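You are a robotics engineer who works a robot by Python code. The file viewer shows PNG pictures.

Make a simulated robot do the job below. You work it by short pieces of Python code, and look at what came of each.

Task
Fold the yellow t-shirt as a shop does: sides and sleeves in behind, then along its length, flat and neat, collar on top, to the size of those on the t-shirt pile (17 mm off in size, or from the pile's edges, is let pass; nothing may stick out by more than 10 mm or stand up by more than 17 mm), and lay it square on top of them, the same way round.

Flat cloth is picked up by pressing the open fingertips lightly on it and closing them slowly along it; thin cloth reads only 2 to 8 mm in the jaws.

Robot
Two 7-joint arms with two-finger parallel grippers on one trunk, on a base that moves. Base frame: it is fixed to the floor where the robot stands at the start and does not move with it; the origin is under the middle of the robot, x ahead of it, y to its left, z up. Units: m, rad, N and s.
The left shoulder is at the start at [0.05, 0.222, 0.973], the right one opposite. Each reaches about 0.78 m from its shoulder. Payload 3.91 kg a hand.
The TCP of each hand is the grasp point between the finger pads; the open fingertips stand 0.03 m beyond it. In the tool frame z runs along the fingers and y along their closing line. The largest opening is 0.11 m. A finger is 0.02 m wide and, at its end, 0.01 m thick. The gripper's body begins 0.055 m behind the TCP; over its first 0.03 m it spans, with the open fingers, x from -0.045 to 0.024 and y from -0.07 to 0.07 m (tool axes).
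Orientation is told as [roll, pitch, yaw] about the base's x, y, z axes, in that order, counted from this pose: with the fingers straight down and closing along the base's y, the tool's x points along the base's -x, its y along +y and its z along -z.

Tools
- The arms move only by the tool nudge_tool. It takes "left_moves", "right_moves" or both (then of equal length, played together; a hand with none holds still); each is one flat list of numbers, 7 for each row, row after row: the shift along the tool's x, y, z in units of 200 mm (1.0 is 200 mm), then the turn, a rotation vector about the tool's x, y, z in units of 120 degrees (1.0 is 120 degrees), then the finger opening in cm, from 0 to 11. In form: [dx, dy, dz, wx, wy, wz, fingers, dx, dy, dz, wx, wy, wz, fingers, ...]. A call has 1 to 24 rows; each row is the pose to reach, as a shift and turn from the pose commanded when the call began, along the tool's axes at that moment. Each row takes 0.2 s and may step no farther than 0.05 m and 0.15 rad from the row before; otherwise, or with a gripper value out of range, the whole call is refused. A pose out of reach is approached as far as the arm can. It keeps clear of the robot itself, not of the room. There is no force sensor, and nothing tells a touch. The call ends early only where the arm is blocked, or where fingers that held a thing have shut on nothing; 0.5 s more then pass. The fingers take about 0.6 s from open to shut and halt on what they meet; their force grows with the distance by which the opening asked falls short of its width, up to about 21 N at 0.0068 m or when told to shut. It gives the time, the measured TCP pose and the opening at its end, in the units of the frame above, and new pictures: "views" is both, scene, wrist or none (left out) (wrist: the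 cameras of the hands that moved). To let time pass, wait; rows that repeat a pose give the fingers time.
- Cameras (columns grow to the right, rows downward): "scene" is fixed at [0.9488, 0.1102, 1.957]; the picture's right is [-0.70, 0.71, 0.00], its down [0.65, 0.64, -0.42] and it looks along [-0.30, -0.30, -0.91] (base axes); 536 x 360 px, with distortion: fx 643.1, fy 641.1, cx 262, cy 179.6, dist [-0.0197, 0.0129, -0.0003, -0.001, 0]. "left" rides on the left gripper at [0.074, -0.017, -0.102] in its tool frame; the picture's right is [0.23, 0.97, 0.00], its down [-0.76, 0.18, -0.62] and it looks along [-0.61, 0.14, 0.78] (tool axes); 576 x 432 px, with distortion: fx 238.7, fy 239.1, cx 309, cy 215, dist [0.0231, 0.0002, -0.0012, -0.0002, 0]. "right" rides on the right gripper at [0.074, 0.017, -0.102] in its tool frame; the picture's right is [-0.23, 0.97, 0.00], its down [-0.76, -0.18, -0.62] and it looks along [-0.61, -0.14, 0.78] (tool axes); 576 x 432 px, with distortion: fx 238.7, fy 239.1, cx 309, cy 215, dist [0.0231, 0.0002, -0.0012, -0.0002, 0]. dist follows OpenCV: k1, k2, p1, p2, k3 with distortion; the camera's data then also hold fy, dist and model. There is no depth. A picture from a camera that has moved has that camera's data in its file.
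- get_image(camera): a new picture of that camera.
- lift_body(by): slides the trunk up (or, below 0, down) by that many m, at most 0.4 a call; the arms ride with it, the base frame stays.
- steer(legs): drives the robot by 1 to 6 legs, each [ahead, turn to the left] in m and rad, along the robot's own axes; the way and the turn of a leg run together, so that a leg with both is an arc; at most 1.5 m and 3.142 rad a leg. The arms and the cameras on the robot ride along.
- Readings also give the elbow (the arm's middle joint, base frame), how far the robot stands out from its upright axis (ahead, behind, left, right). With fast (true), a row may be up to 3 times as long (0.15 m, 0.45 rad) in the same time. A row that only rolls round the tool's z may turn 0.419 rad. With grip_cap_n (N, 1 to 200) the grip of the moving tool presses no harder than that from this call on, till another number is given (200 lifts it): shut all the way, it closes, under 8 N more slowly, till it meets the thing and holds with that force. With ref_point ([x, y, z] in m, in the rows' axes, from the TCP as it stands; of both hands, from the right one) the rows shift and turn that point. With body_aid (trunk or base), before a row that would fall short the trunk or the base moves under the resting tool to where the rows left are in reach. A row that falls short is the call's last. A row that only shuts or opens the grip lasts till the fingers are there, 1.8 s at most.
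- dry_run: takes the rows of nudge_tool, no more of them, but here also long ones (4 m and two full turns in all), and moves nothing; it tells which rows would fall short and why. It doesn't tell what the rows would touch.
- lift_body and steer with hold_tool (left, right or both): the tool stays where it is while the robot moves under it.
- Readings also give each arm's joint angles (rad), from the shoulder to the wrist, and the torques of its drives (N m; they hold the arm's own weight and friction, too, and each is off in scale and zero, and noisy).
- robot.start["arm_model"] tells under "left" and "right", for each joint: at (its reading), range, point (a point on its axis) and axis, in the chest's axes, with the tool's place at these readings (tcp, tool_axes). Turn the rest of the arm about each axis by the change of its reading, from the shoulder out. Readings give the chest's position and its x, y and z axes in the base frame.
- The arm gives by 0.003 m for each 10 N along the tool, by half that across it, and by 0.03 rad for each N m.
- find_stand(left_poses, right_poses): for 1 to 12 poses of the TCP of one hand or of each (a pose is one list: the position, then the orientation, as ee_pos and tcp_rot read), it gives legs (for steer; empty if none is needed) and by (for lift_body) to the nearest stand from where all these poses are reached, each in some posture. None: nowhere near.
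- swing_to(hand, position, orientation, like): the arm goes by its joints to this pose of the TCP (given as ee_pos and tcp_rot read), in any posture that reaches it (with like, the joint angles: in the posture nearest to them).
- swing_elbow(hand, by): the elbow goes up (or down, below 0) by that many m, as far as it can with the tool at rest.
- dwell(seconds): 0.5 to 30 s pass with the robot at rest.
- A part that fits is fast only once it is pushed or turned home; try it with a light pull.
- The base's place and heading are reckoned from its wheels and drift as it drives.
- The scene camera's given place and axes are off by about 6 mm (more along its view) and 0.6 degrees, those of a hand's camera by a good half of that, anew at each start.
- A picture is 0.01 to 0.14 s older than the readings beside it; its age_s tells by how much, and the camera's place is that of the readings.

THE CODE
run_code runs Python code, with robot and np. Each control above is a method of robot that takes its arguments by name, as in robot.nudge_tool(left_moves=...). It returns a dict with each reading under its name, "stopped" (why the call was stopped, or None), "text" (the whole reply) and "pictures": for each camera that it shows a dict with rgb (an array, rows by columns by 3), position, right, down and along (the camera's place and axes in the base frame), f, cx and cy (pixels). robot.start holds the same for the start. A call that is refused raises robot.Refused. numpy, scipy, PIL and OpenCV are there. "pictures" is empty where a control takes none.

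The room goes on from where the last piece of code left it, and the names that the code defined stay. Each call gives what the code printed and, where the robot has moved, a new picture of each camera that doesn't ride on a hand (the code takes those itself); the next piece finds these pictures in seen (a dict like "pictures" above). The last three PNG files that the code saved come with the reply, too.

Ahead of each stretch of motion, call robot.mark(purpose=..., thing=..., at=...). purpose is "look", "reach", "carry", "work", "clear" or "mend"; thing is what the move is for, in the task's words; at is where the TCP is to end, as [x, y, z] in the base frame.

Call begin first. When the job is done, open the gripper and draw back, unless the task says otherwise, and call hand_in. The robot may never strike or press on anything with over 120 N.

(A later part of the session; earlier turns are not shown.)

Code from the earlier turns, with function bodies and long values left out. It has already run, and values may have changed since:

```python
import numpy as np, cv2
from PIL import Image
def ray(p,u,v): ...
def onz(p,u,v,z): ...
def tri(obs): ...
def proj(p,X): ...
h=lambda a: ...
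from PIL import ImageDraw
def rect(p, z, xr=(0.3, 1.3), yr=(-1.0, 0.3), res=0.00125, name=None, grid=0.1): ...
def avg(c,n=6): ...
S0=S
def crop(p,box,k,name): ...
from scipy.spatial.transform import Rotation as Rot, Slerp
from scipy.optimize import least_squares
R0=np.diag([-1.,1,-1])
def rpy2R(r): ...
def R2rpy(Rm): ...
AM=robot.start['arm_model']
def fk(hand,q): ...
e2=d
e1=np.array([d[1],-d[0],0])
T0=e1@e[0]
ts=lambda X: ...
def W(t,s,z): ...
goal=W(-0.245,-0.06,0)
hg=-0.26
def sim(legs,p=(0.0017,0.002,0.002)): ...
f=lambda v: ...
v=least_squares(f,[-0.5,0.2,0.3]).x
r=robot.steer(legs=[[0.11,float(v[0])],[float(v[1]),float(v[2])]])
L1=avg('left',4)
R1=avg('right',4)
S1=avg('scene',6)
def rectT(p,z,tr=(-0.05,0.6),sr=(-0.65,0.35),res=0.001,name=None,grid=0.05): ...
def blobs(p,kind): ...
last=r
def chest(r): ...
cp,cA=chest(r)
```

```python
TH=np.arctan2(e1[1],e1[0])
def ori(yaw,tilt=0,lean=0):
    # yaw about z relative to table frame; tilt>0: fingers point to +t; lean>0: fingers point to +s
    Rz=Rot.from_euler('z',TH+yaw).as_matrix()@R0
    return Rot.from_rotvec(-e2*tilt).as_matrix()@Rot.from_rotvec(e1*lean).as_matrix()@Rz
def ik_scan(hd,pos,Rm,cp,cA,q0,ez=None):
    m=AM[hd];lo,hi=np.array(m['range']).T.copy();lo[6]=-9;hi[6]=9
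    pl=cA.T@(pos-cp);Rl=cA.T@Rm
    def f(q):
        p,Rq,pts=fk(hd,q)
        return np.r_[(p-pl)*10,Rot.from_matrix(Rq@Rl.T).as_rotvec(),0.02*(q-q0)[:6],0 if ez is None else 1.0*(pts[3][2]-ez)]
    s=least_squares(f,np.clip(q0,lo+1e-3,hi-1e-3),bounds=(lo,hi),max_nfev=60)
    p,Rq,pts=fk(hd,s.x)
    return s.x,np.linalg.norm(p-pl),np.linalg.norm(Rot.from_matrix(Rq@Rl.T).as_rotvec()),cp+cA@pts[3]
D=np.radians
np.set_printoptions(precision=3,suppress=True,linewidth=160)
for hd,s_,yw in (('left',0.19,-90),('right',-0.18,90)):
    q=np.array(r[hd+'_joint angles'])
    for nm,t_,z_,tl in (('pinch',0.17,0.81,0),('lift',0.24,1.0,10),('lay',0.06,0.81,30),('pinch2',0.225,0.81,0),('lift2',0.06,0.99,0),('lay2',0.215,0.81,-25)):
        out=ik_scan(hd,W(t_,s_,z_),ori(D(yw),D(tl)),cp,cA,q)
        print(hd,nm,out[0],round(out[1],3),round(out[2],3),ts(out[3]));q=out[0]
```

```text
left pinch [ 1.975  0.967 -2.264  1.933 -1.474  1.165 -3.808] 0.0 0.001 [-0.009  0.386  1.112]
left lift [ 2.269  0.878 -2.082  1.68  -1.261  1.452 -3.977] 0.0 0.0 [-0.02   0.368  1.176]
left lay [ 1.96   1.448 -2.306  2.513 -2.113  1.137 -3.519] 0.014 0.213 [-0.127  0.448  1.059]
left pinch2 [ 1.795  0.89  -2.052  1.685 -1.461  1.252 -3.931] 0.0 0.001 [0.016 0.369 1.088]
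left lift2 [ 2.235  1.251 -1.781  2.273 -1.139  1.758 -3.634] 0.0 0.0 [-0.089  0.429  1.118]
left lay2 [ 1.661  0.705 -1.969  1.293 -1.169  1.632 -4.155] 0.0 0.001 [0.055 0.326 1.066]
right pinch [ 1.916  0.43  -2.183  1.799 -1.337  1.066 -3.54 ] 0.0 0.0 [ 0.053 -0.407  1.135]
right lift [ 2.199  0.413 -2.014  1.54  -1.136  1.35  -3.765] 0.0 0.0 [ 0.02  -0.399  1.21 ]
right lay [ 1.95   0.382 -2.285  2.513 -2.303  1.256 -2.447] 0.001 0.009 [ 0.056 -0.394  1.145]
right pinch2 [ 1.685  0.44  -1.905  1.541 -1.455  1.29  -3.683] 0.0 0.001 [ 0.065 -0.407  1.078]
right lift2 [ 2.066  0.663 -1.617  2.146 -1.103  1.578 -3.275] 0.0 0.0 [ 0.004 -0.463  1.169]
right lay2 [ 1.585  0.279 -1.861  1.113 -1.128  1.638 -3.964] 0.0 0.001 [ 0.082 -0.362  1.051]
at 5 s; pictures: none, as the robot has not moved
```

```python
CMD={}
def sync(r,hands=('left','right')):
    for hd in hands: CMD[hd]=[np.array(r[hd+'_ee_pos']),rpy2R(r[hd+'_tcp_rot']),CMD[hd][2] if hd in CMD else 11.0]
sync(last)
def rows(hd,traj):
    p0,Ra,_=CMD[hd];out=[]
    for p,Rm,g in traj:
        out+=list(Ra.T@(p-p0)/0.2)+list(Rot.from_matrix(Ra.T@Rm).as_rotvec()/D(120))+[float(g)]
    return [float(x) for x in out]
def seg(a,b,n,ease=True):
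    sl=Slerp([0,1],Rot.from_matrix([a[1],b[1]]));out=[]
    for i in range(1,n+1):
        k=i/n
        if ease: k=0.5*k+0.5*(3*k*k-2*k**3)
        out.append([a[0]+(b[0]-a[0])*k,sl(k).as_matrix(),a[2]+(b[2]-a[2])*k])
    return out
VIEWS=[]
def report(r):
    for hd in ('left','right'):
        p=np.array(r[hd+'_ee_pos']);Rm=rpy2R(r[hd+'_tcp_rot'])
        print(hd,'ts',np.round(ts(p),4).tolist(),'err mm',np.round((p-CMD[hd][0])*1000,1),'rot',np.round(Rot.from_matrix(Rm@CMD[hd][1].T).as_rotvec(),3),'w',r[hd+'_gripper_width'],'q',r[hd+'_joint angles'],'tq',r[hd+'_joint torques'],'elb',ts(np.array(r[hd+'_elbow'])))
    print('stopped',r['stopped'],'chest',r['chest position'],'clock',r['clock'])
def go(left=None,right=None,dry=False,**kw):
    global last
    a={}
    if left is not None:a['left_moves']=rows('left',left)
    if right is not None:a['right_moves']=rows('right',right)
    if dry:
        r=robot.dry_run(**a);print(r['text']);return r
    r=robot.nudge_tool(**a,**kw);last=r
    if left is not None:CMD['left']=list(left[-1])
    if right is not None:CMD['right']=list(right[-1])
    report(r)
    if r['stopped'] or 'short' in r['text']:print(r['text'])
    return r
def snap(n=3,keep=False):
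    o={c:avg(c,n) for c in ('left','right','scene')}
    o['r']=last
    if keep:VIEWS.append(o)
    return o
VIEWS.append(dict(left=L1,right=R1,scene=S1,r=last))
yS=D(-3.2)
gl=[W(0.178,0.19,0.90),ori(D(90)+yS),4.0];gr=[W(0.165,-0.178,0.90),ori(D(-90)+yS),4.0]
tl=seg(CMD['left'],gl,14);tr=seg(CMD['right'],gr,14)
go(tl,tr,dry=True)
robot.mark(purpose='reach',thing='yellow t-shirt, near fold line at hem and shoulder',at=list(W(0.178,0.19,0.81)))
go(tl[:8],tr[:8]);v=snap(keep=True)
go(tl[8:],tr[8:]);v2=snap(keep=True)
def two(v,name,k=1):
    im=Image.fromarray(np.hstack([v['left']['rgb'],v['right']['rgb']]));im=im.resize((int(im.width*k),int(im.height*k)),Image.BICUBIC);im.save(name)
two(v,'a.png',1.4);two(v2,'b.png',1.4)
```

```text
every row is in reach
left ts [0.1787, 0.1113, 0.9869] err mm [-0.  -0.2 -0.2] rot [-0.002 -0.001  0.006] w 0.069 q [2.351, 0.707, -2.171, 1.819, -1.026, 1.414, -1.332] tq [9.02, -2.87, 4.06, -3.05, -0.03, 0.13, 0.06] elb [-0.007  0.331  1.211]
right ts [0.1355, -0.2385, 0.9802] err mm [0.5 0.  0.3] rot [ 0.005 -0.001 -0.004] w 0.069 q [2.388, 0.661, -2.171, 1.936, -0.993, 1.346, -1.19] tq [9.61, -1.93, 4.74, -2.33, -0.04, 0.07, -0.08] elb [-0.037 -0.464  1.223]
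stopped None chest [0.3124, -0.1385, 1.0524] clock 7.4
left ts [0.1781, 0.1903, 0.8998] err mm [ 0.2  0.3 -0.2] rot [-0.002 -0.001 -0.   ] w 0.04 q [2.15, 0.984, -2.171, 1.909, -1.309, 1.375, -0.785] tq [8.45, -3.02, 4.06, -2.05, -0.07, 0.14, 0.01] elb [-0.026  0.389  1.14 ]
right ts [0.1652, -0.1776, 0.9003] err mm [0.3 0.3 0.3] rot [ 0.001 -0.005 -0.001] w 0.04 q [2.208, 0.405, -2.236, 1.831, -1.051, 1.11, -0.449] tq [11.53, 0.09, 4.4, -2.72, 0.12, 0.08, -0.13] elb [ 0.021 -0.399  1.208]
stopped None chest [0.3126, -0.1383, 1.0517] clock 9.0
at 9 s; pictures: scene, a.png, b.png
```

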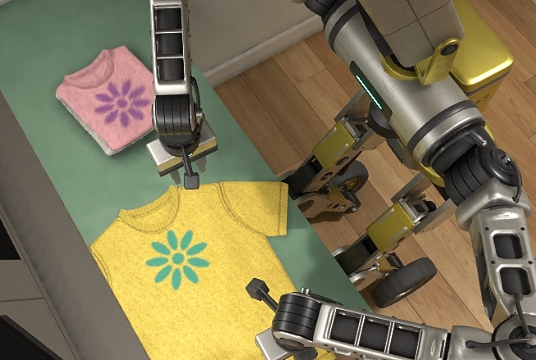

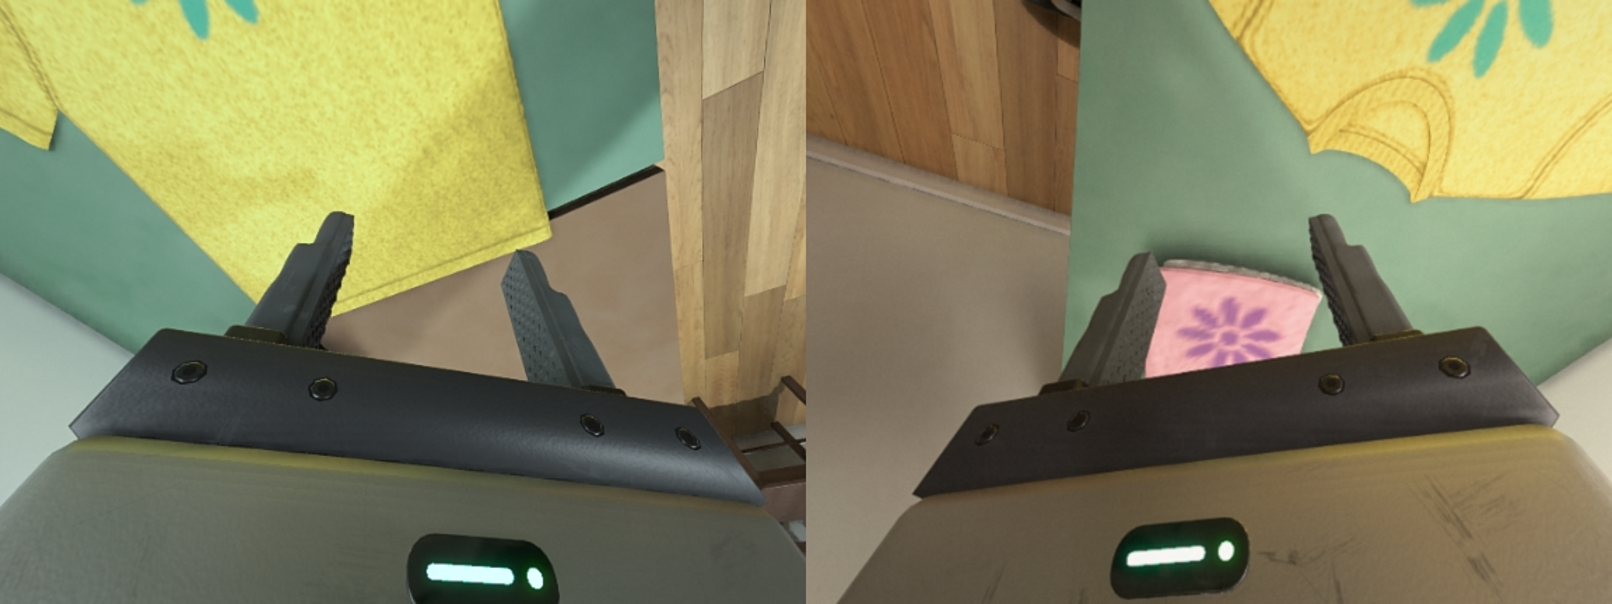

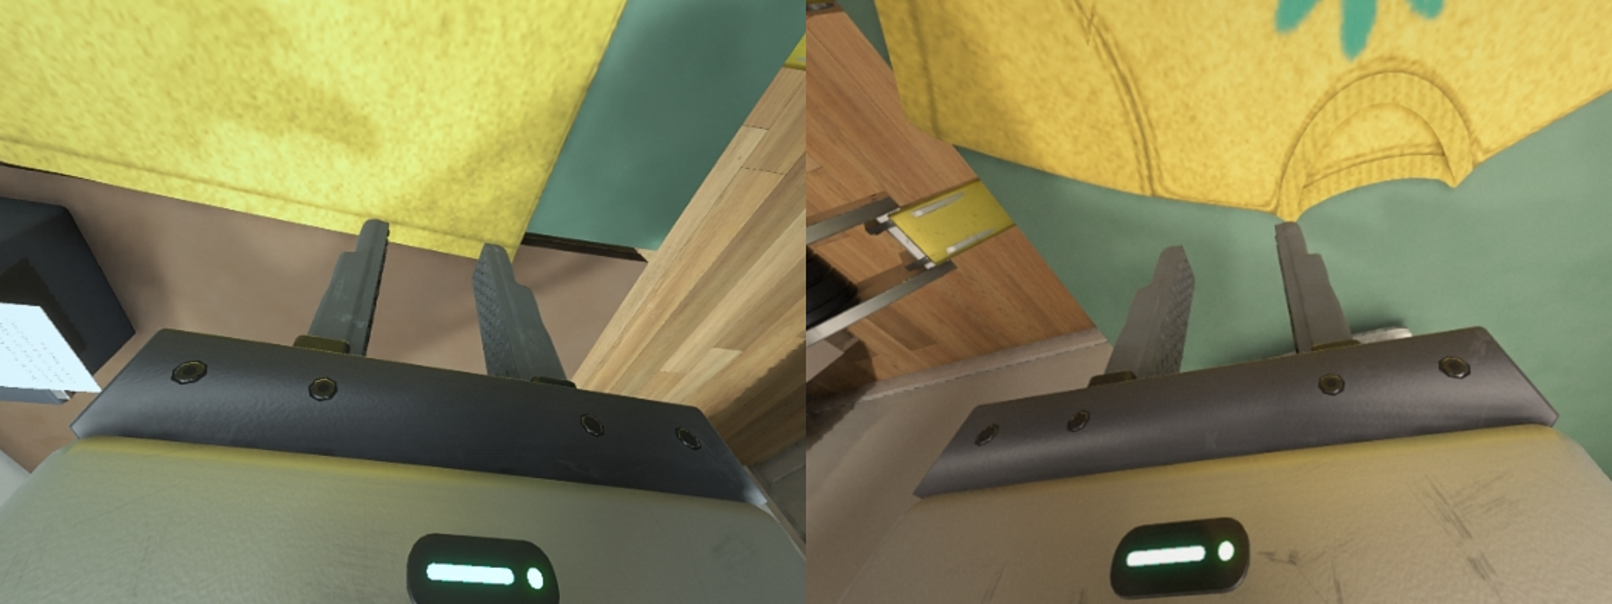

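```python
from scipy import ndimage as ni
CAL=dict(left=np.zeros(6),right=np.zeros(6),scene=np.zeros(6))
def cal(p,c,x=None,ex=None):
    x=CAL[c] if x is None else x
    if ex is not None: x=x+ex
    A=np.stack([p['right'],p['down'],p['along']],1);u_,_,vt=np.linalg.svd(A);A=u_@vt
    A2=A@Rot.from_rotvec(x[3:]).as_matrix();q=dict(p)
    q['position']=p['position']+A@x[:3];q['right'],q['down'],q['along']=A2.T;return q
cams=[('left',v['left']) for v in VIEWS]+[('right',v['right']) for v in VIEWS]+[('scene',S0)]
TR=(-0.05,0.56);SR=(-0.27,0.28)
def prep(p,z):
    a=np.array(rectT(p,z,TR,SR,grid=0)).astype(np.float32)
    yel=((a[...,0]-a[...,2])>45)&(a[...,1]-a[...,2]>40)&(a[...,1]>110)
    yel=ni.binary_fill_holes(ni.binary_opening(yel,iterations=2))
    g=a[...,0]+a[...,1]+a[...,2];g=ni.gaussian_filter(g,1.2)-ni.gaussian_filter(g,6)
    return g.astype(np.float32),yel
def matches(z,srch):
    cs=[cal(p,c) for c,p in cams];I=[prep(p,z) for p in cs];M=[];hw=20
    for i in range(len(cs)):
        for j in range(i+1,len(cs)):
            for y in range(hw+srch,I[0][0].shape[0]-hw-srch,22):
                for x in range(hw+srch,I[0][0].shape[1]-hw-srch,22):
                    if I[i][1][y-hw:y+hw,x-hw:x+hw].mean()<0.99 or I[j][1][y-hw:y+hw,x-hw:x+hw].mean()<0.95: continue
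                    c=cv2.matchTemplate(I[j][0][y-hw-srch:y+hw+srch+1,x-hw-srch:x+hw+srch+1],I[i][0][y-hw:y+hw+1,x-hw:x+hw+1],cv2.TM_CCOEFF_NORMED)
                    _,mx,_,(a,b)=cv2.minMaxLoc(c)
                    if mx<0.55 or min(a,b)<1 or max(a,b)>2*srch-1: continue
                    dx=0.5*(c[b,a-1]-c[b,a+1])/(c[b,a-1]-2*mx+c[b,a+1]);dy=0.5*(c[b-1,a]-c[b+1,a])/(c[b-1,a]-2*mx+c[b+1,a])
                    X1=W(TR[1]-y*.001,SR[1]-x*.001,z);X2=W(TR[1]-(y+b-srch+dy)*.001,SR[1]-(x+a-srch+dx)*.001,z)
                    M.append((i,j,*proj(cs[i],X1)[0],*proj(cs[j],X2)[0]))
    return np.array(M)
def onzs(p,uv,z):
    K=np.array([[p['f'],0,p['cx']],[0,p['fy'],p['cy']],[0,0,1]])
    n=cv2.undistortPoints(np.ascontiguousarray(uv,dtype=float).reshape(-1,1,2),K,np.array(p['dist']))[:,0]
    d=np.outer(n[:,0],p['right'])+np.outer(n[:,1],p['down'])+p['along']
    return p['position']+d*((z-p['position'][2])/d[:,2])[:,None]
def solve(M,z0):
    nC=len(cams);ii=M[:,0].astype(int);jj=M[:,1].astype(int)
    def f(x):
        C=dict(left=x[0:6],right=x[6:12],scene=x[12:18]);z=x[18];A=np.zeros((len(M),3));B=A.copy()
        for k,(c,p) in enumerate(cams):
            q=cal(p,c,C[c],x[19+6*k:25+6*k])
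            if (ii==k).any():A[ii==k]=onzs(q,M[ii==k,2:4],z)
            if (jj==k).any():B[jj==k]=onzs(q,M[jj==k,4:6],z)
        r=((A-B)[:,:2]).ravel()/0.0007;r=r/np.sqrt(np.sqrt(1+r*r))
        return np.r_[r,x[0:3]/.002,x[3:6]/.005,x[6:9]/.002,x[9:12]/.005,x[12:15]/.01,x[15:18]/.012,x[19:]/np.tile([.0005]*3+[.0015]*3,nC)]
    x0=np.r_[CAL['left'],CAL['right'],CAL['scene'],z0,np.zeros(6*nC)]
    s=least_squares(f,x0,x_scale=0.001,max_nfev=25)
    cov=np.linalg.inv(s.jac.T@s.jac);return s,np.sqrt(np.diag(cov))
zc=0.783
for srch in (18,6):
    M=matches(zc,srch);s,sd=solve(M,zc);x=s.x
    CAL=dict(left=x[0:6],right=x[6:12],scene=x[12:18]);zc=x[18]
    from collections import Counter
    print(len(M),dict(Counter((int(a),int(b)) for a,b in M[:,:2])));print('z',zc,sd[18],'med res',np.median(np.abs(s.fun[:2*len(M)]))*0.7)
    print(x[:18].reshape(3,6)*1000)
print(x[19:].reshape(-1,6)*1000)
```

```text
672 {(0, 1): 99, (0, 2): 29, (0, 3): 93, (0, 4): 11, (0, 5): 17, (0, 6): 142, (1, 2): 23, (1, 3): 34, (1, 6): 55, (2, 6): 8, (3, 4): 4, (3, 5): 15, (3, 6): 83, (4, 5): 15, (4, 6): 19, (5, 6): 25}
z 0.7848758088374858 0.0015328182236243896 med res 0.0753025828633317
[[ -0.995  -1.173   1.527   0.681   4.528   4.698]
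 [  3.292  -0.826  -2.96   -0.598   0.967   1.8  ]
 [ -0.648  -4.356  -1.131 -13.946  -3.441  -3.604]]
670 {(0, 1): 99, (0, 2): 32, (0, 3): 92, (0, 4): 12, (0, 5): 14, (0, 6): 142, (1, 2): 23, (1, 3): 33, (1, 6): 55, (2, 6): 7, (3, 4): 5, (3, 5): 17, (3, 6): 85, (4, 5): 11, (4, 6): 18, (5, 6): 25}
z 0.784618688933991 0.001531289916994826 med res 0.06943948080272364
[[ -0.712  -1.181   1.583   0.623   4.134   4.029]
 [  3.338  -0.795  -2.934  -0.511   0.791   1.635]
 [  0.874  -6.188  -1.517 -15.427  -4.648  -3.866]]
[[-0.133  0.007 -0.321 -0.357 -0.631 -1.05 ]
 [-0.302 -0.008  0.699  0.205  0.543  1.09 ]
 [ 0.39  -0.072 -0.279  0.209  0.459  0.322]
 [ 0.005  0.159 -0.305 -0.457  0.455  0.269]
 [ 0.274 -0.286  0.124  0.603 -0.004 -0.051]
 [-0.07   0.078 -0.003 -0.191 -0.38  -0.071]
 [ 0.002 -0.015 -0.004 -0.241 -0.073 -0.06 ]]
at 9 s; pictures: none, as the robot has not moved
```

```python
Sc=cal(S0,'scene');Lc=cal(L1,'left');Rc=cal(R1,'right');Rm_=cal(VIEWS[1]['right'],'right')
pts={}
for n,(u,v) in dict(tipN=(343,369),tipF=(242,418),shN=(440,364),slTop=(574,366),slLow=(573,470),pit=(531,472),hem=(670,714),flower=(355,517),shF=(178,493)).items():
    print(n,np.round(ts(onz(Sc,h(u),h(v),zc)),4).tolist())
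for n,(u,v) in dict(tipN=(334,130),tipF=(350,269),pitN=(611,18),pitF=(544,409),slTopF=(467,459),slLowF=(550,438),hemN=(945,128),hemF=(764,449),flower=(518,250)).items():
    print('L',n,np.round(ts(onz(Lc,h(u),h(v),zc)),4).tolist())
for nm,o in dict(flower=[(Sc,40+407/5-.4,30+367/5-.4),(Rc,h(546),h(340)),(Rm_,1228/1.4-576,337/1.4)],c1=[(Sc,40+365/5-.4,30+600/5-.4),(Rc,h(659),h(378)),(Lc,h(170),h(199))],c2=[(Sc,40+695/5-.4,30+355/5-.4),(Rc,h(571),h(203))],c3=[(Sc,40+420/5-.4,30+80/5-.4),(Rc,h(374),h(304))],tip=[(Sc,40+318/5-.4,30+98/5-.4),(Rc,h(386),h(349))]).items():
    X,e=tri(o);print(nm,np.round(ts(X),4).tolist(),e)
rectT(Sc,0.82,tr=(0.04,0.36),sr=(-0.6,-0.28),res=0.0004,name='a.png',grid=0.02)
rectT(Rc,0.82,tr=(0.04,0.36),sr=(-0.6,-0.28),res=0.0004,name='b.png',grid=0.02)
crop(VIEWS[1]['right'],(220,160,400,280),5,'c.png')
```

```text
tipN [0.1963, -0.2146, 0.7846]
tipF [0.3058, -0.2209, 0.7846]
shN [0.1114, -0.168, 0.7846]
slTop [-0.0011, -0.0952, 0.7846]
slLow [0.0593, -0.0034, 0.7846]
pit [0.0947, -0.0231, 0.7846]
hem [0.1107, 0.2364, 0.7846]
flower [0.2605, -0.0733, 0.7846]
shF [0.393, -0.1841, 0.7846]
L tipN [0.1974, -0.2134, 0.7846]
L tipF [0.3048, -0.2189, 0.7846]
L pitN [0.0948, -0.0203, 0.7846]
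L pitF [0.4267, -0.0351, 0.7846]
L slTopF [0.5177, -0.1187, 0.7846]
L slLowF [0.4669, -0.0245, 0.7846]
L hemN [0.1098, 0.2388, 0.7846]
L hemF [0.4372, 0.2263, 0.7846]
L flower [0.2591, -0.0733, 0.7846]
flower [0.198, -0.4187, 0.8116] [0.001, 0.0009, 0.0016]
c1 [0.2626, -0.3285, 0.8141] [0.0013, 0.0004, 0.0014]
c2 [0.0961, -0.3587, 0.8161] [0.0005, 0.0005]
c3 [0.129, -0.5461, 0.8114] [0.0005, 0.0005]
tip [0.1703, -0.5619, 0.8096] [0.0001, 0.0001]
at 9 s; pictures: a.png, b.png, c.png
```

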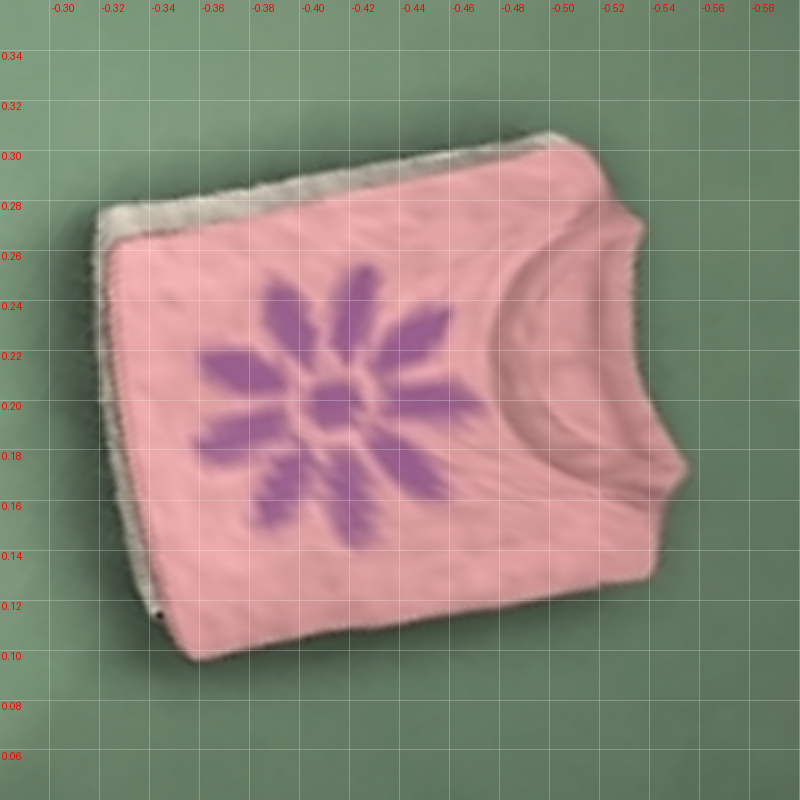

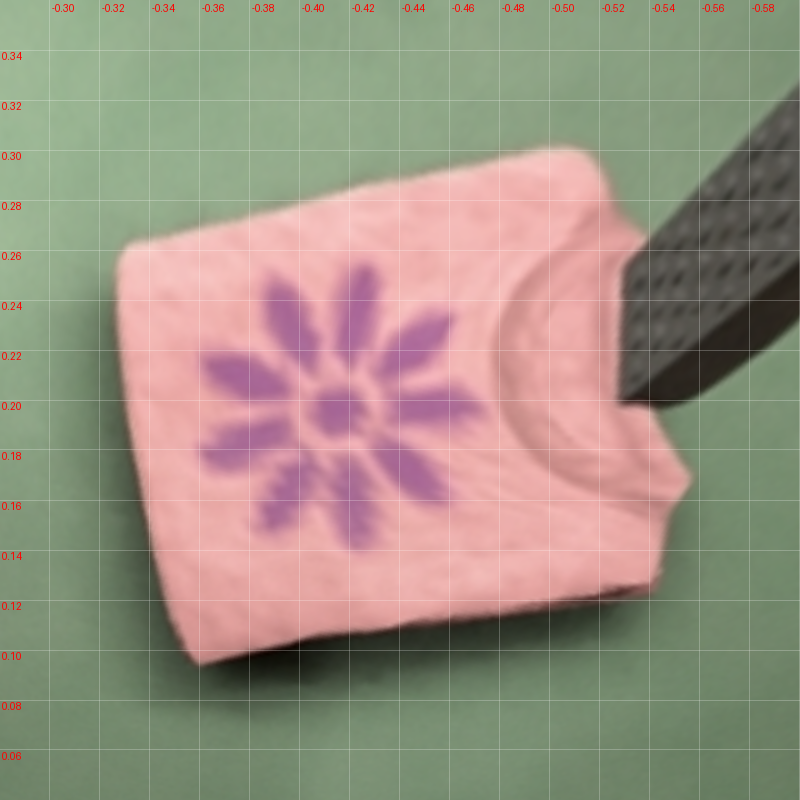

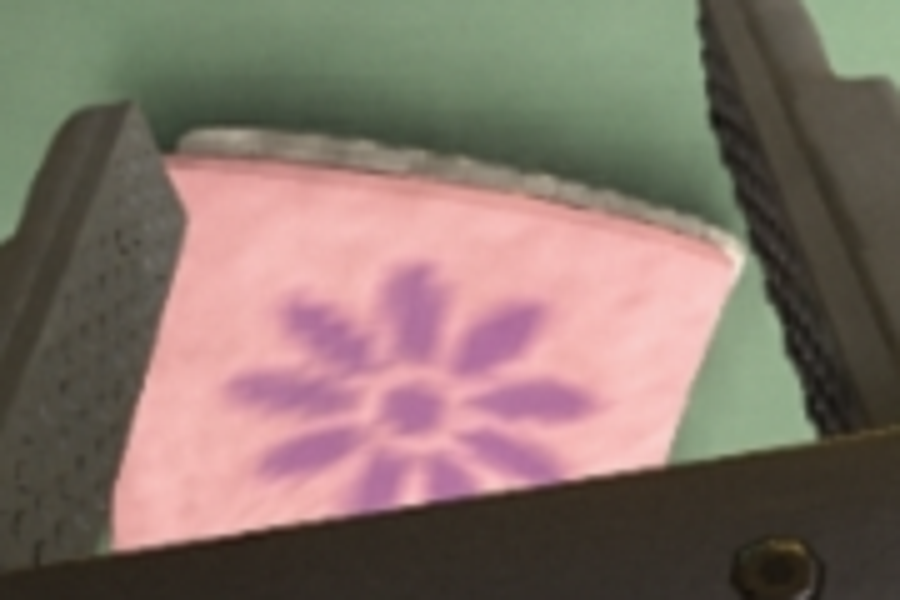

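```python
yS=D(-2.9)
gl=[W(0.1812,0.190,0.8135),ori(D(90)+yS),4.0];gr=[W(0.1632,-0.170,0.8135),ori(D(-90)+yS),4.0]
def down(hd,g,hov=0.012,n1=4,n2=3):
    m=[g[0]+np.array([0,0,hov]),g[1],g[2]]
    return seg(CMD[hd],m,n1)+seg(m,g,n2,ease=False)
go(down('left',gl),down('right',gr));v=snap();two(v,'a.png',1.4)
```

```text
left ts [0.1812, 0.1904, 0.8137] err mm [0.1 0.4 0.2] rot [-0.002  0.001  0.004] w 0.04 q [1.915, 0.972, -2.176, 1.888, -1.48, 1.211, -0.738] tq [8.83, -2.72, 4.45, -1.36, 0.01, 0.17, 0.13] elb [-0.007  0.386  1.103]
right ts [0.1639, -0.1698, 0.8134] err mm [ 0.7  0.  -0.1] rot [ 0.002 -0.001  0.   ] w 0.04 q [1.96, 0.384, -2.224, 1.817, -1.295, 1.023, -0.325] tq [12.34, -0.28, 4.43, -1.12, -0.01, -0.05, -0.03] elb [ 0.055 -0.394  1.149]
stopped None chest [0.3126, -0.1383, 1.0529] clock 10.8
at 11 s; pictures: scene, a.png
```

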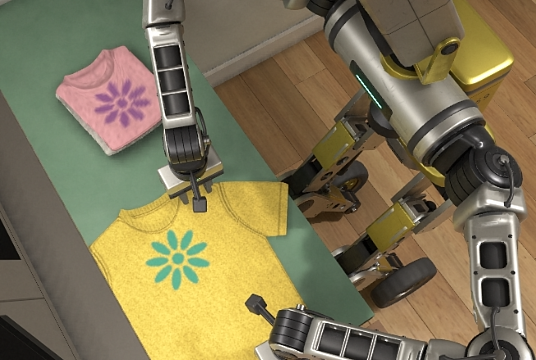

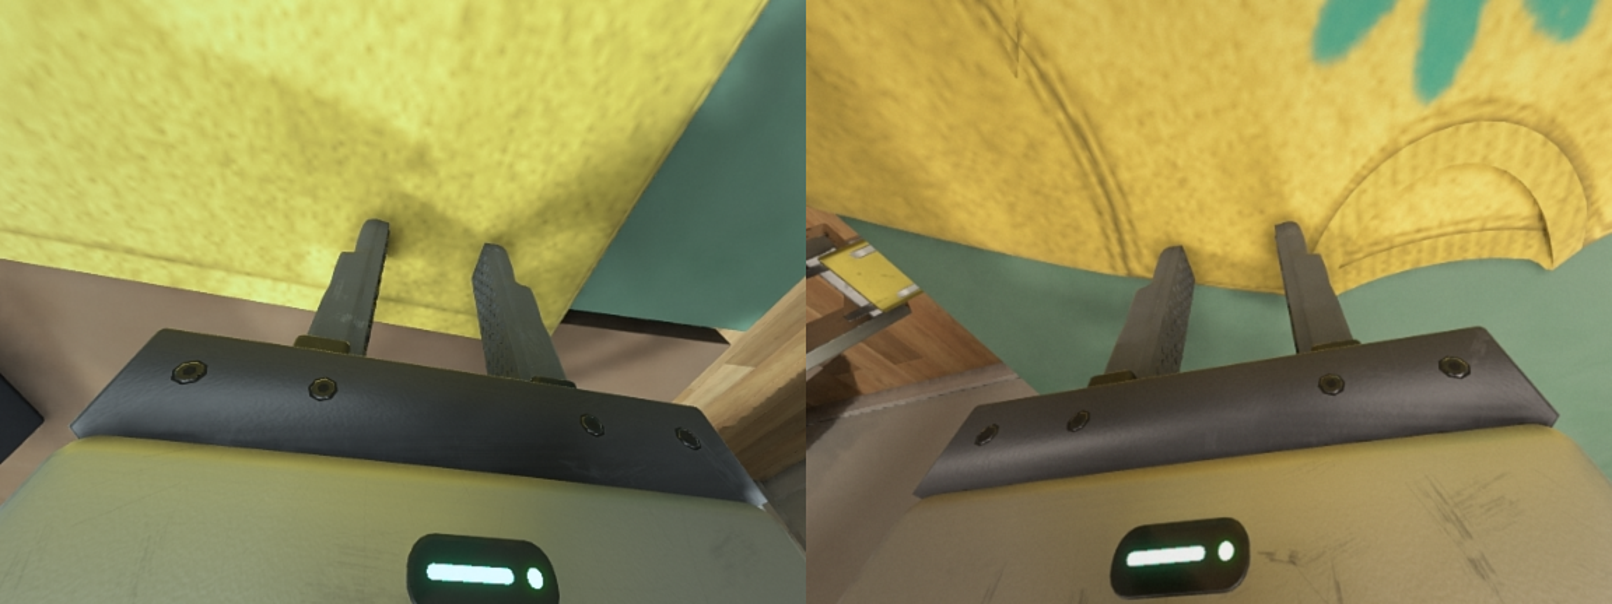

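```python
def dz(hd,d,n=2,g=None):
    c=CMD[hd];return seg(c,[c[0]+np.array([0,0,d]),c[1],c[2] if g is None else g],n,ease=False)
go(dz('left',-0.0025),dz('right',-0.0025));v=snap();two(v,'a.png',1.4)
```

```text
left ts [0.1813, 0.1901, 0.8128] err mm [0.1 0.1 1.8] rot [-0.002 -0.001  0.004] w 0.04 q [1.911, 0.97, -2.176, 1.887, -1.482, 1.208, -0.738] tq [7.91, -2.47, 3.86, -1.46, 0.02, 0.1, 0.08] elb [-0.006  0.386  1.103]
right ts [0.1639, -0.1697, 0.8122] err mm [0.7 0.1 1.2] rot [ 0.001 -0.002  0.   ] w 0.04 q [1.957, 0.384, -2.224, 1.815, -1.299, 1.019, -0.323] tq [11.3, -0.8, 3.81, -1.07, 0.02, -0.1, -0.02] elb [ 0.055 -0.394  1.148]
stopped None chest [0.3123, -0.1383, 1.053] clock 11.5
at 11 s; pictures: scene, a.png
```

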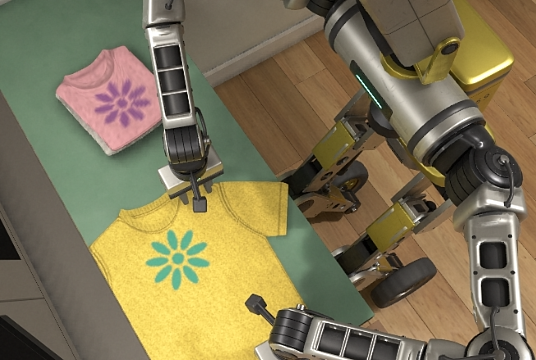

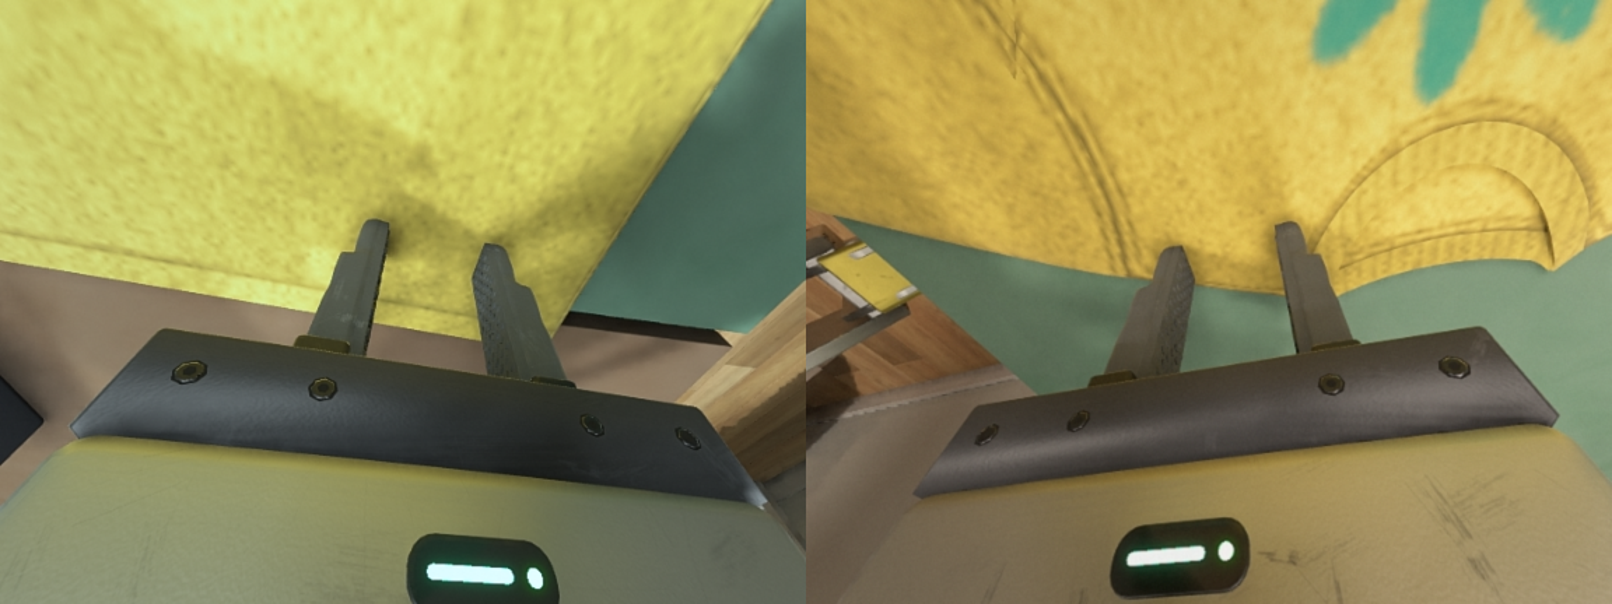

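```python
def grip(hd,gs):
    c=CMD[hd];return [[c[0],c[1],g] for g in gs]
gs=[3.5,3.0,2.5,2.0,1.5,1.0,0.5,0.0]
robot.mark(purpose='work',thing='yellow t-shirt, pinch the near fold line',at=list(CMD['left'][0]))
go(grip('left',gs),grip('right',gs));v=snap();two(v,'a.png',1.4);crop(v['scene'],(70,140,380,360),3,'b.png')
```

```text
left ts [0.1814, 0.1896, 0.8126] err mm [ 0.1 -0.4  1.6] rot [-0.003 -0.004  0.002] w 0.0051 q [1.909, 0.97, -2.175, 1.89, -1.487, 1.206, -0.737] tq [7.12, -2.4, 3.57, -1.2, -0.01, -0.02, 0.08] elb [-0.006  0.386  1.103]
right ts [0.1635, -0.1693, 0.8127] err mm [0.4 0.6 1.7] rot [ 0.001 -0.003 -0.002] w 0.0022 q [1.958, 0.384, -2.224, 1.819, -1.3, 1.019, -0.318] tq [11.41, -0.37, 3.79, -0.89, 0.06, 0.09, -0.08] elb [ 0.055 -0.394  1.148]
stopped None chest [0.3123, -0.1382, 1.0529] clock 18.7
at 19 s; pictures: scene, a.png, b.png
```

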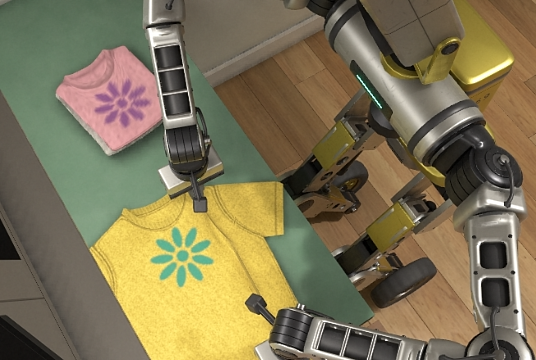

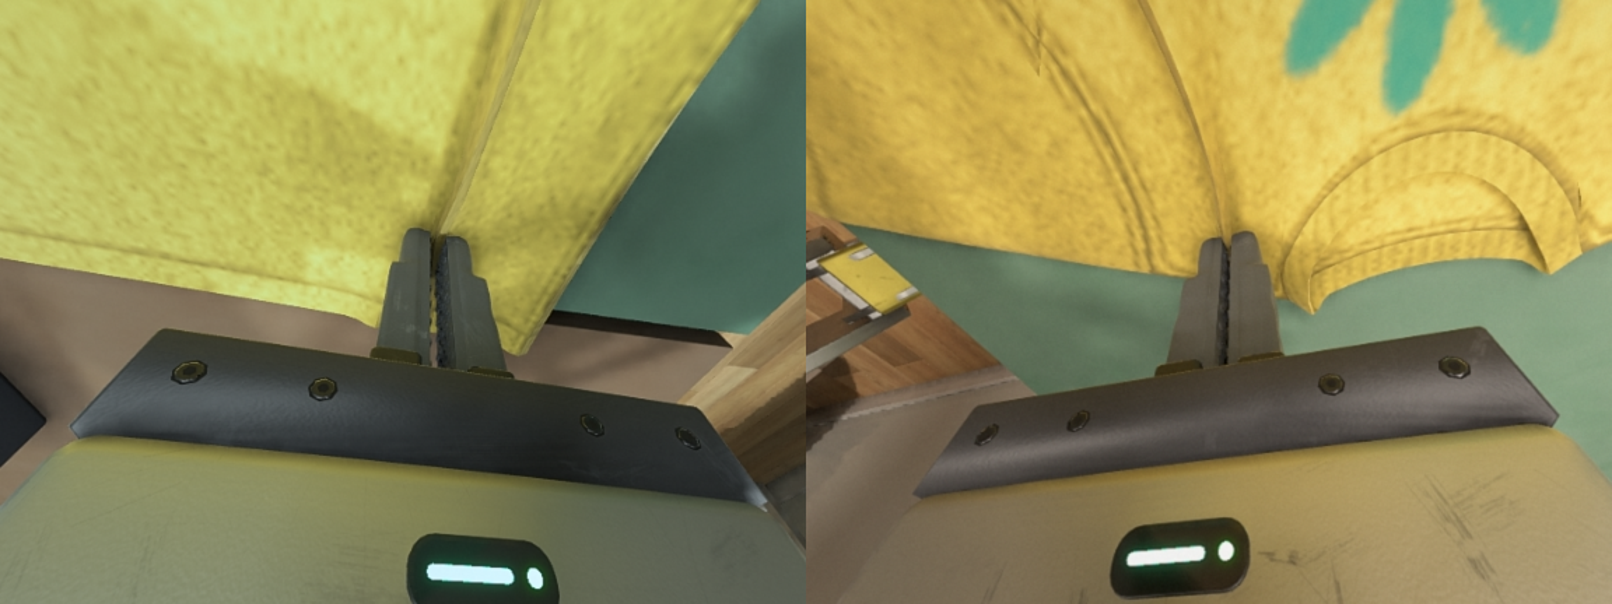

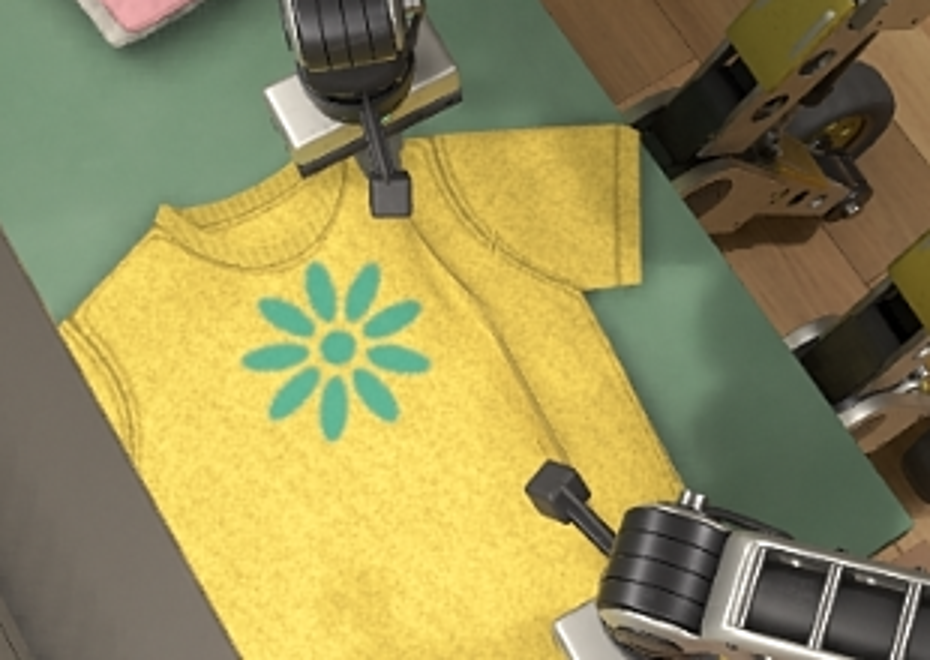

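```python
vP=v
def zoom2(v,name,bl=(230,60,420,270),br=(220,60,410,270),k=4):
    a=Image.fromarray(v['left']['rgb']).crop(bl);b=Image.fromarray(v['right']['rgb']).crop(br)
    im=Image.fromarray(np.hstack([np.array(a),np.array(b)]));im.resize((im.width*k,im.height*k),Image.BICUBIC).save(name)
zoom2(v,'a.png')
def mosaic(v,z,name,tr=(-0.02,0.42),sr=(-0.27,0.28),res=0.0006):
    rectT(cal(v['scene'],'scene'),z,tr,sr,res,name)
mosaic(v,zc,'b.png')
a=rectT(cal(v['left'],'left'),zc,(0.05,0.32),(0.08,0.28),0.0004,grid=0.02);b=rectT(cal(v['right'],'right'),zc,(0.05,0.32),(-0.26,-0.06),0.0004,grid=0.02)
Image.fromarray(np.hstack([np.array(a),np.array(b)])).save('c.png')
```

```text
at 19 s; pictures: a.png, b.png, c.png
```

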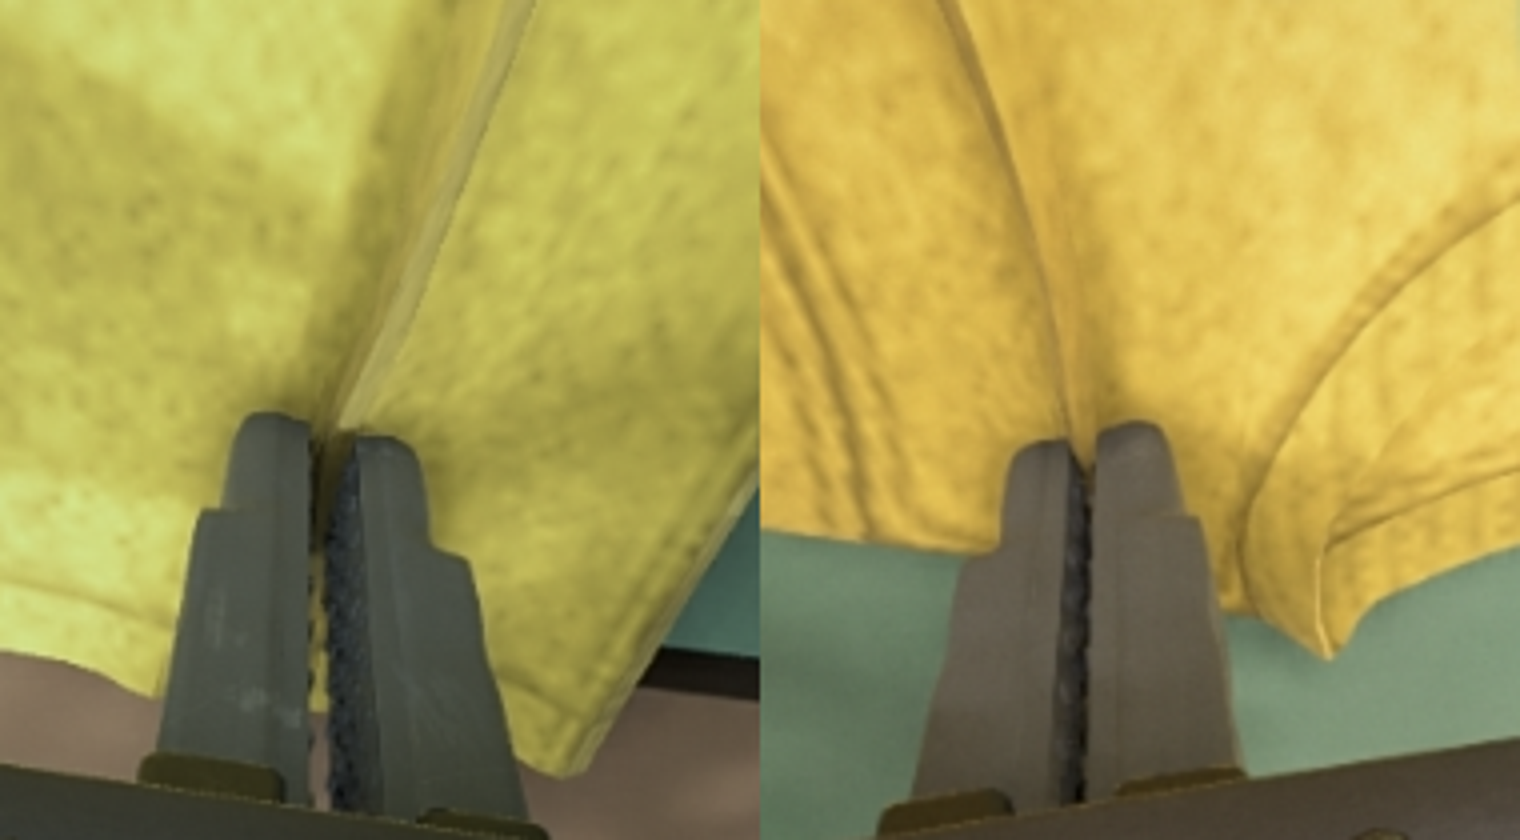

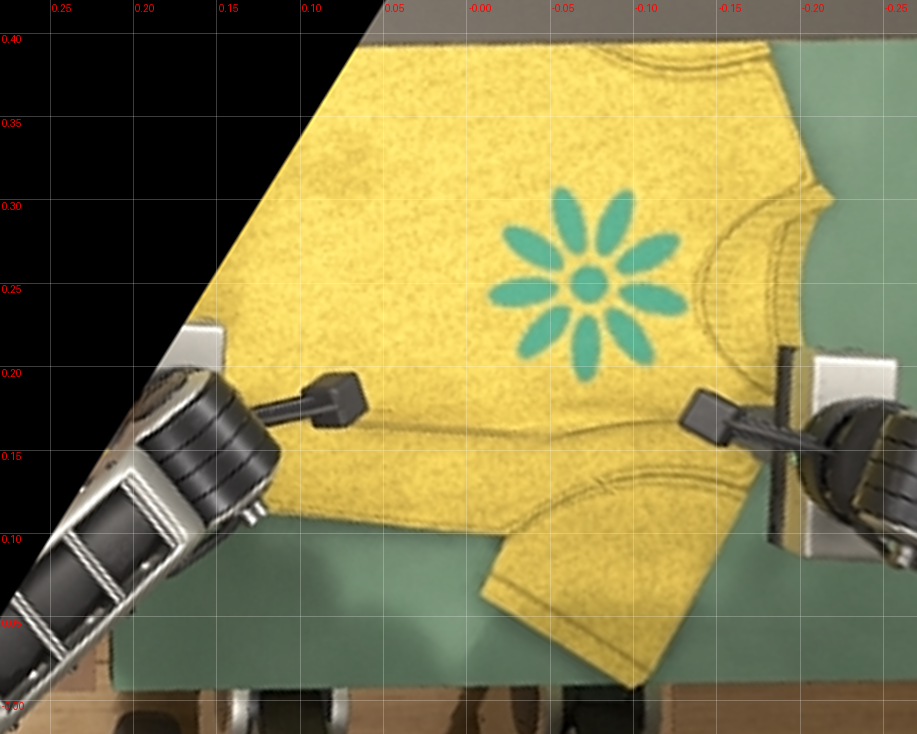

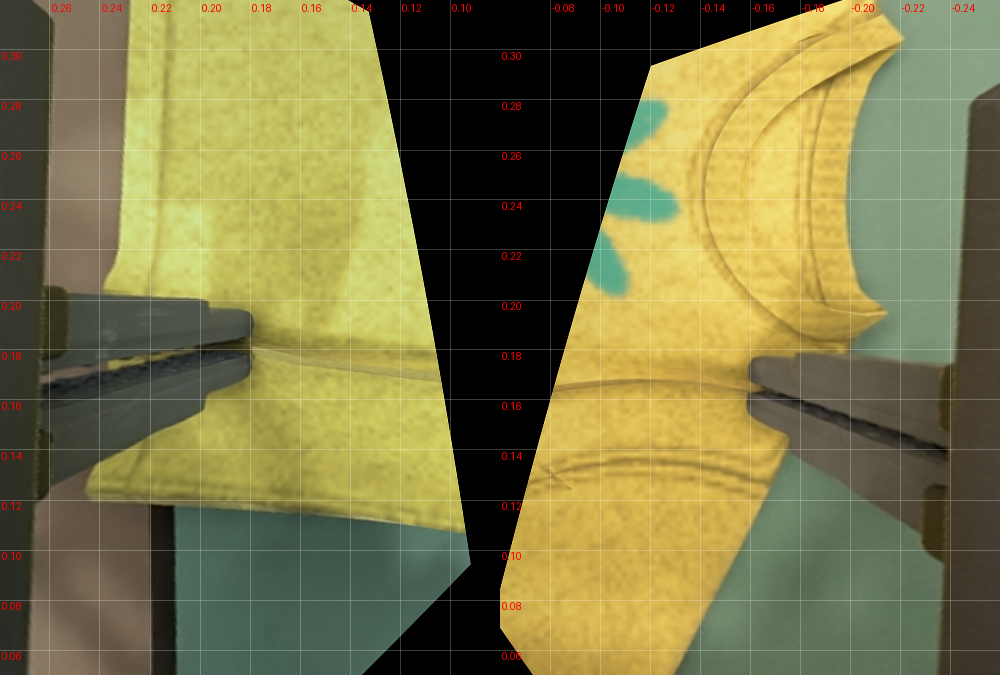

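```python
def off(hd,dt=0,ds=0,dz_=0,R=None,g=None):
    c=CMD[hd];return [c[0]+e1*dt+e2*ds+np.array([0,0,dz_]),c[1] if R is None else R,c[2] if g is None else g]
robot.mark(purpose='work',thing='yellow t-shirt, lift the near fold line',at=list(W(0.2,0.19,0.86)))
go(seg(CMD['left'],off('left',0.015,0.001,0.047),5),seg(CMD['right'],off('right',0.015,-0.002,0.047),5));v=snap();two(v,'a.png',1.4);crop(v['scene'],(70,140,380,360),3,'b.png')
```

```text
left ts [0.1964, 0.1907, 0.8585] err mm [ 0.2 -0.4  0.5] rot [-0.003 -0.003  0.002] w 0.0022 q [1.977, 0.962, -2.112, 1.836, -1.398, 1.318, -0.791] tq [8.73, -1.78, 4.53, -1.68, -0.11, 0.12, 0.09] elb [-0.008  0.384  1.117]
right ts [0.1778, -0.1719, 0.8577] err mm [-0.3  0.2 -0.3] rot [ 0.001 -0.002 -0.002] w 0.0022 q [2.019, 0.412, -2.157, 1.773, -1.211, 1.127, -0.4] tq [12.79, 0.26, 4.56, -1.43, -0.08, 0.02, -0.03] elb [ 0.046 -0.402  1.164]
stopped None chest [0.3126, -0.1383, 1.0529] clock 20.7
at 21 s; pictures: scene, a.png, b.png
```

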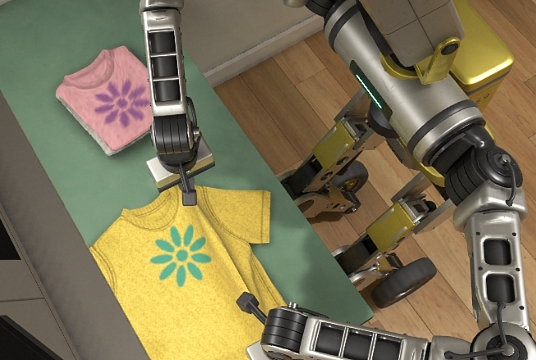

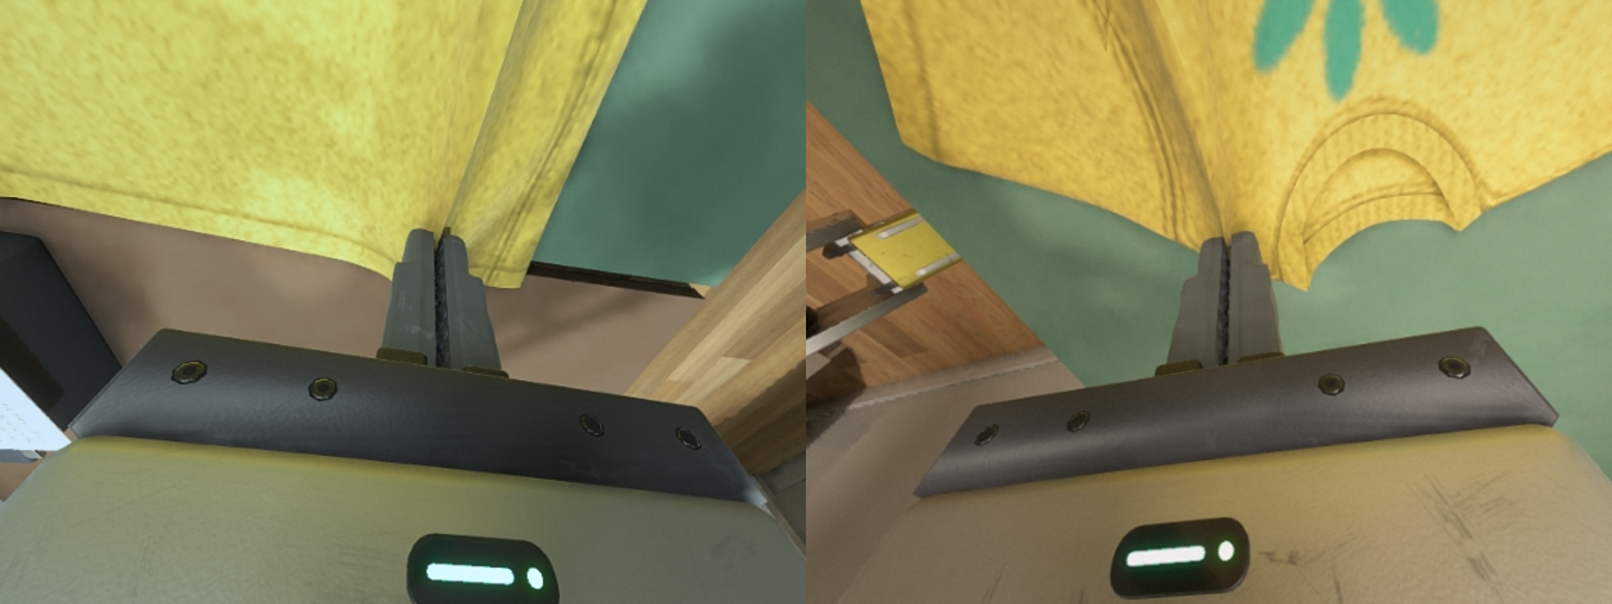

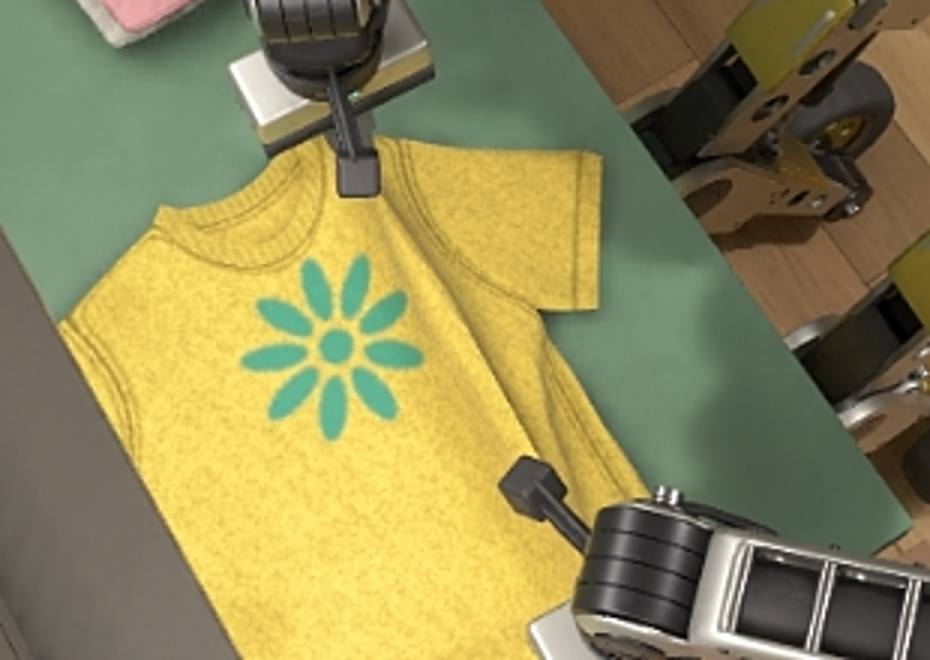

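```python
robot.mark(purpose='mend',thing='yellow t-shirt, set down clear of the table gap to grip both layers',at=list(W(0.181,0.146,0.816)))
al=[W(0.183,0.150,0.825),CMD['left'][1],0];ar=[W(0.164,-0.213,0.825),CMD['right'][1],0]
bl=[W(0.180,0.146,0.816),CMD['left'][1],0];br=[W(0.161,-0.217,0.816),CMD['right'][1],0]
tl=seg(CMD['left'],al,6)+seg(al,bl,2);tr=seg(CMD['right'],ar,6)+seg(ar,br,2)
def rel(c,g=3.0,up=0.05):
    return [[c[0]+[0,0,0.001],c[1],g/2],[c[0]+[0,0,0.003],c[1],g],[c[0]+[0,0,0.015],c[1],g],[c[0]+[0,0,up*0.7],c[1],g],[c[0]+[0,0,up],c[1],g]]
go(tl+rel(bl),tr+rel(br));v=snap();two(v,'a.png',1.4);mosaic(v,zc,'b.png',sr=(-0.32,0.25))
```

```text
left ts [0.18, 0.1463, 0.8664] err mm [0.  0.3 0.4] rot [-0.003 -0.003  0.002] w 0.0299 q [1.99, 0.88, -2.089, 1.916, -1.382, 1.307, -0.639] tq [8.6, -2.14, 4.25, -1.61, -0.04, 0.07, 0.11] elb [0.008 0.368 1.127]
right ts [0.1611, -0.217, 0.8663] err mm [0.1 0.  0.3] rot [ 0.003 -0.003  0.   ] w 0.0296 q [2.037, 0.593, -2.14, 1.897, -1.279, 1.182, -0.421] tq [11.69, -1.14, 4.92, -1.47, 0.04, 0.0, -0.05] elb [ 0.021 -0.448  1.159]
stopped None chest [0.3127, -0.1383, 1.0532] clock 23.9
at 24 s; pictures: scene, a.png, b.png
```

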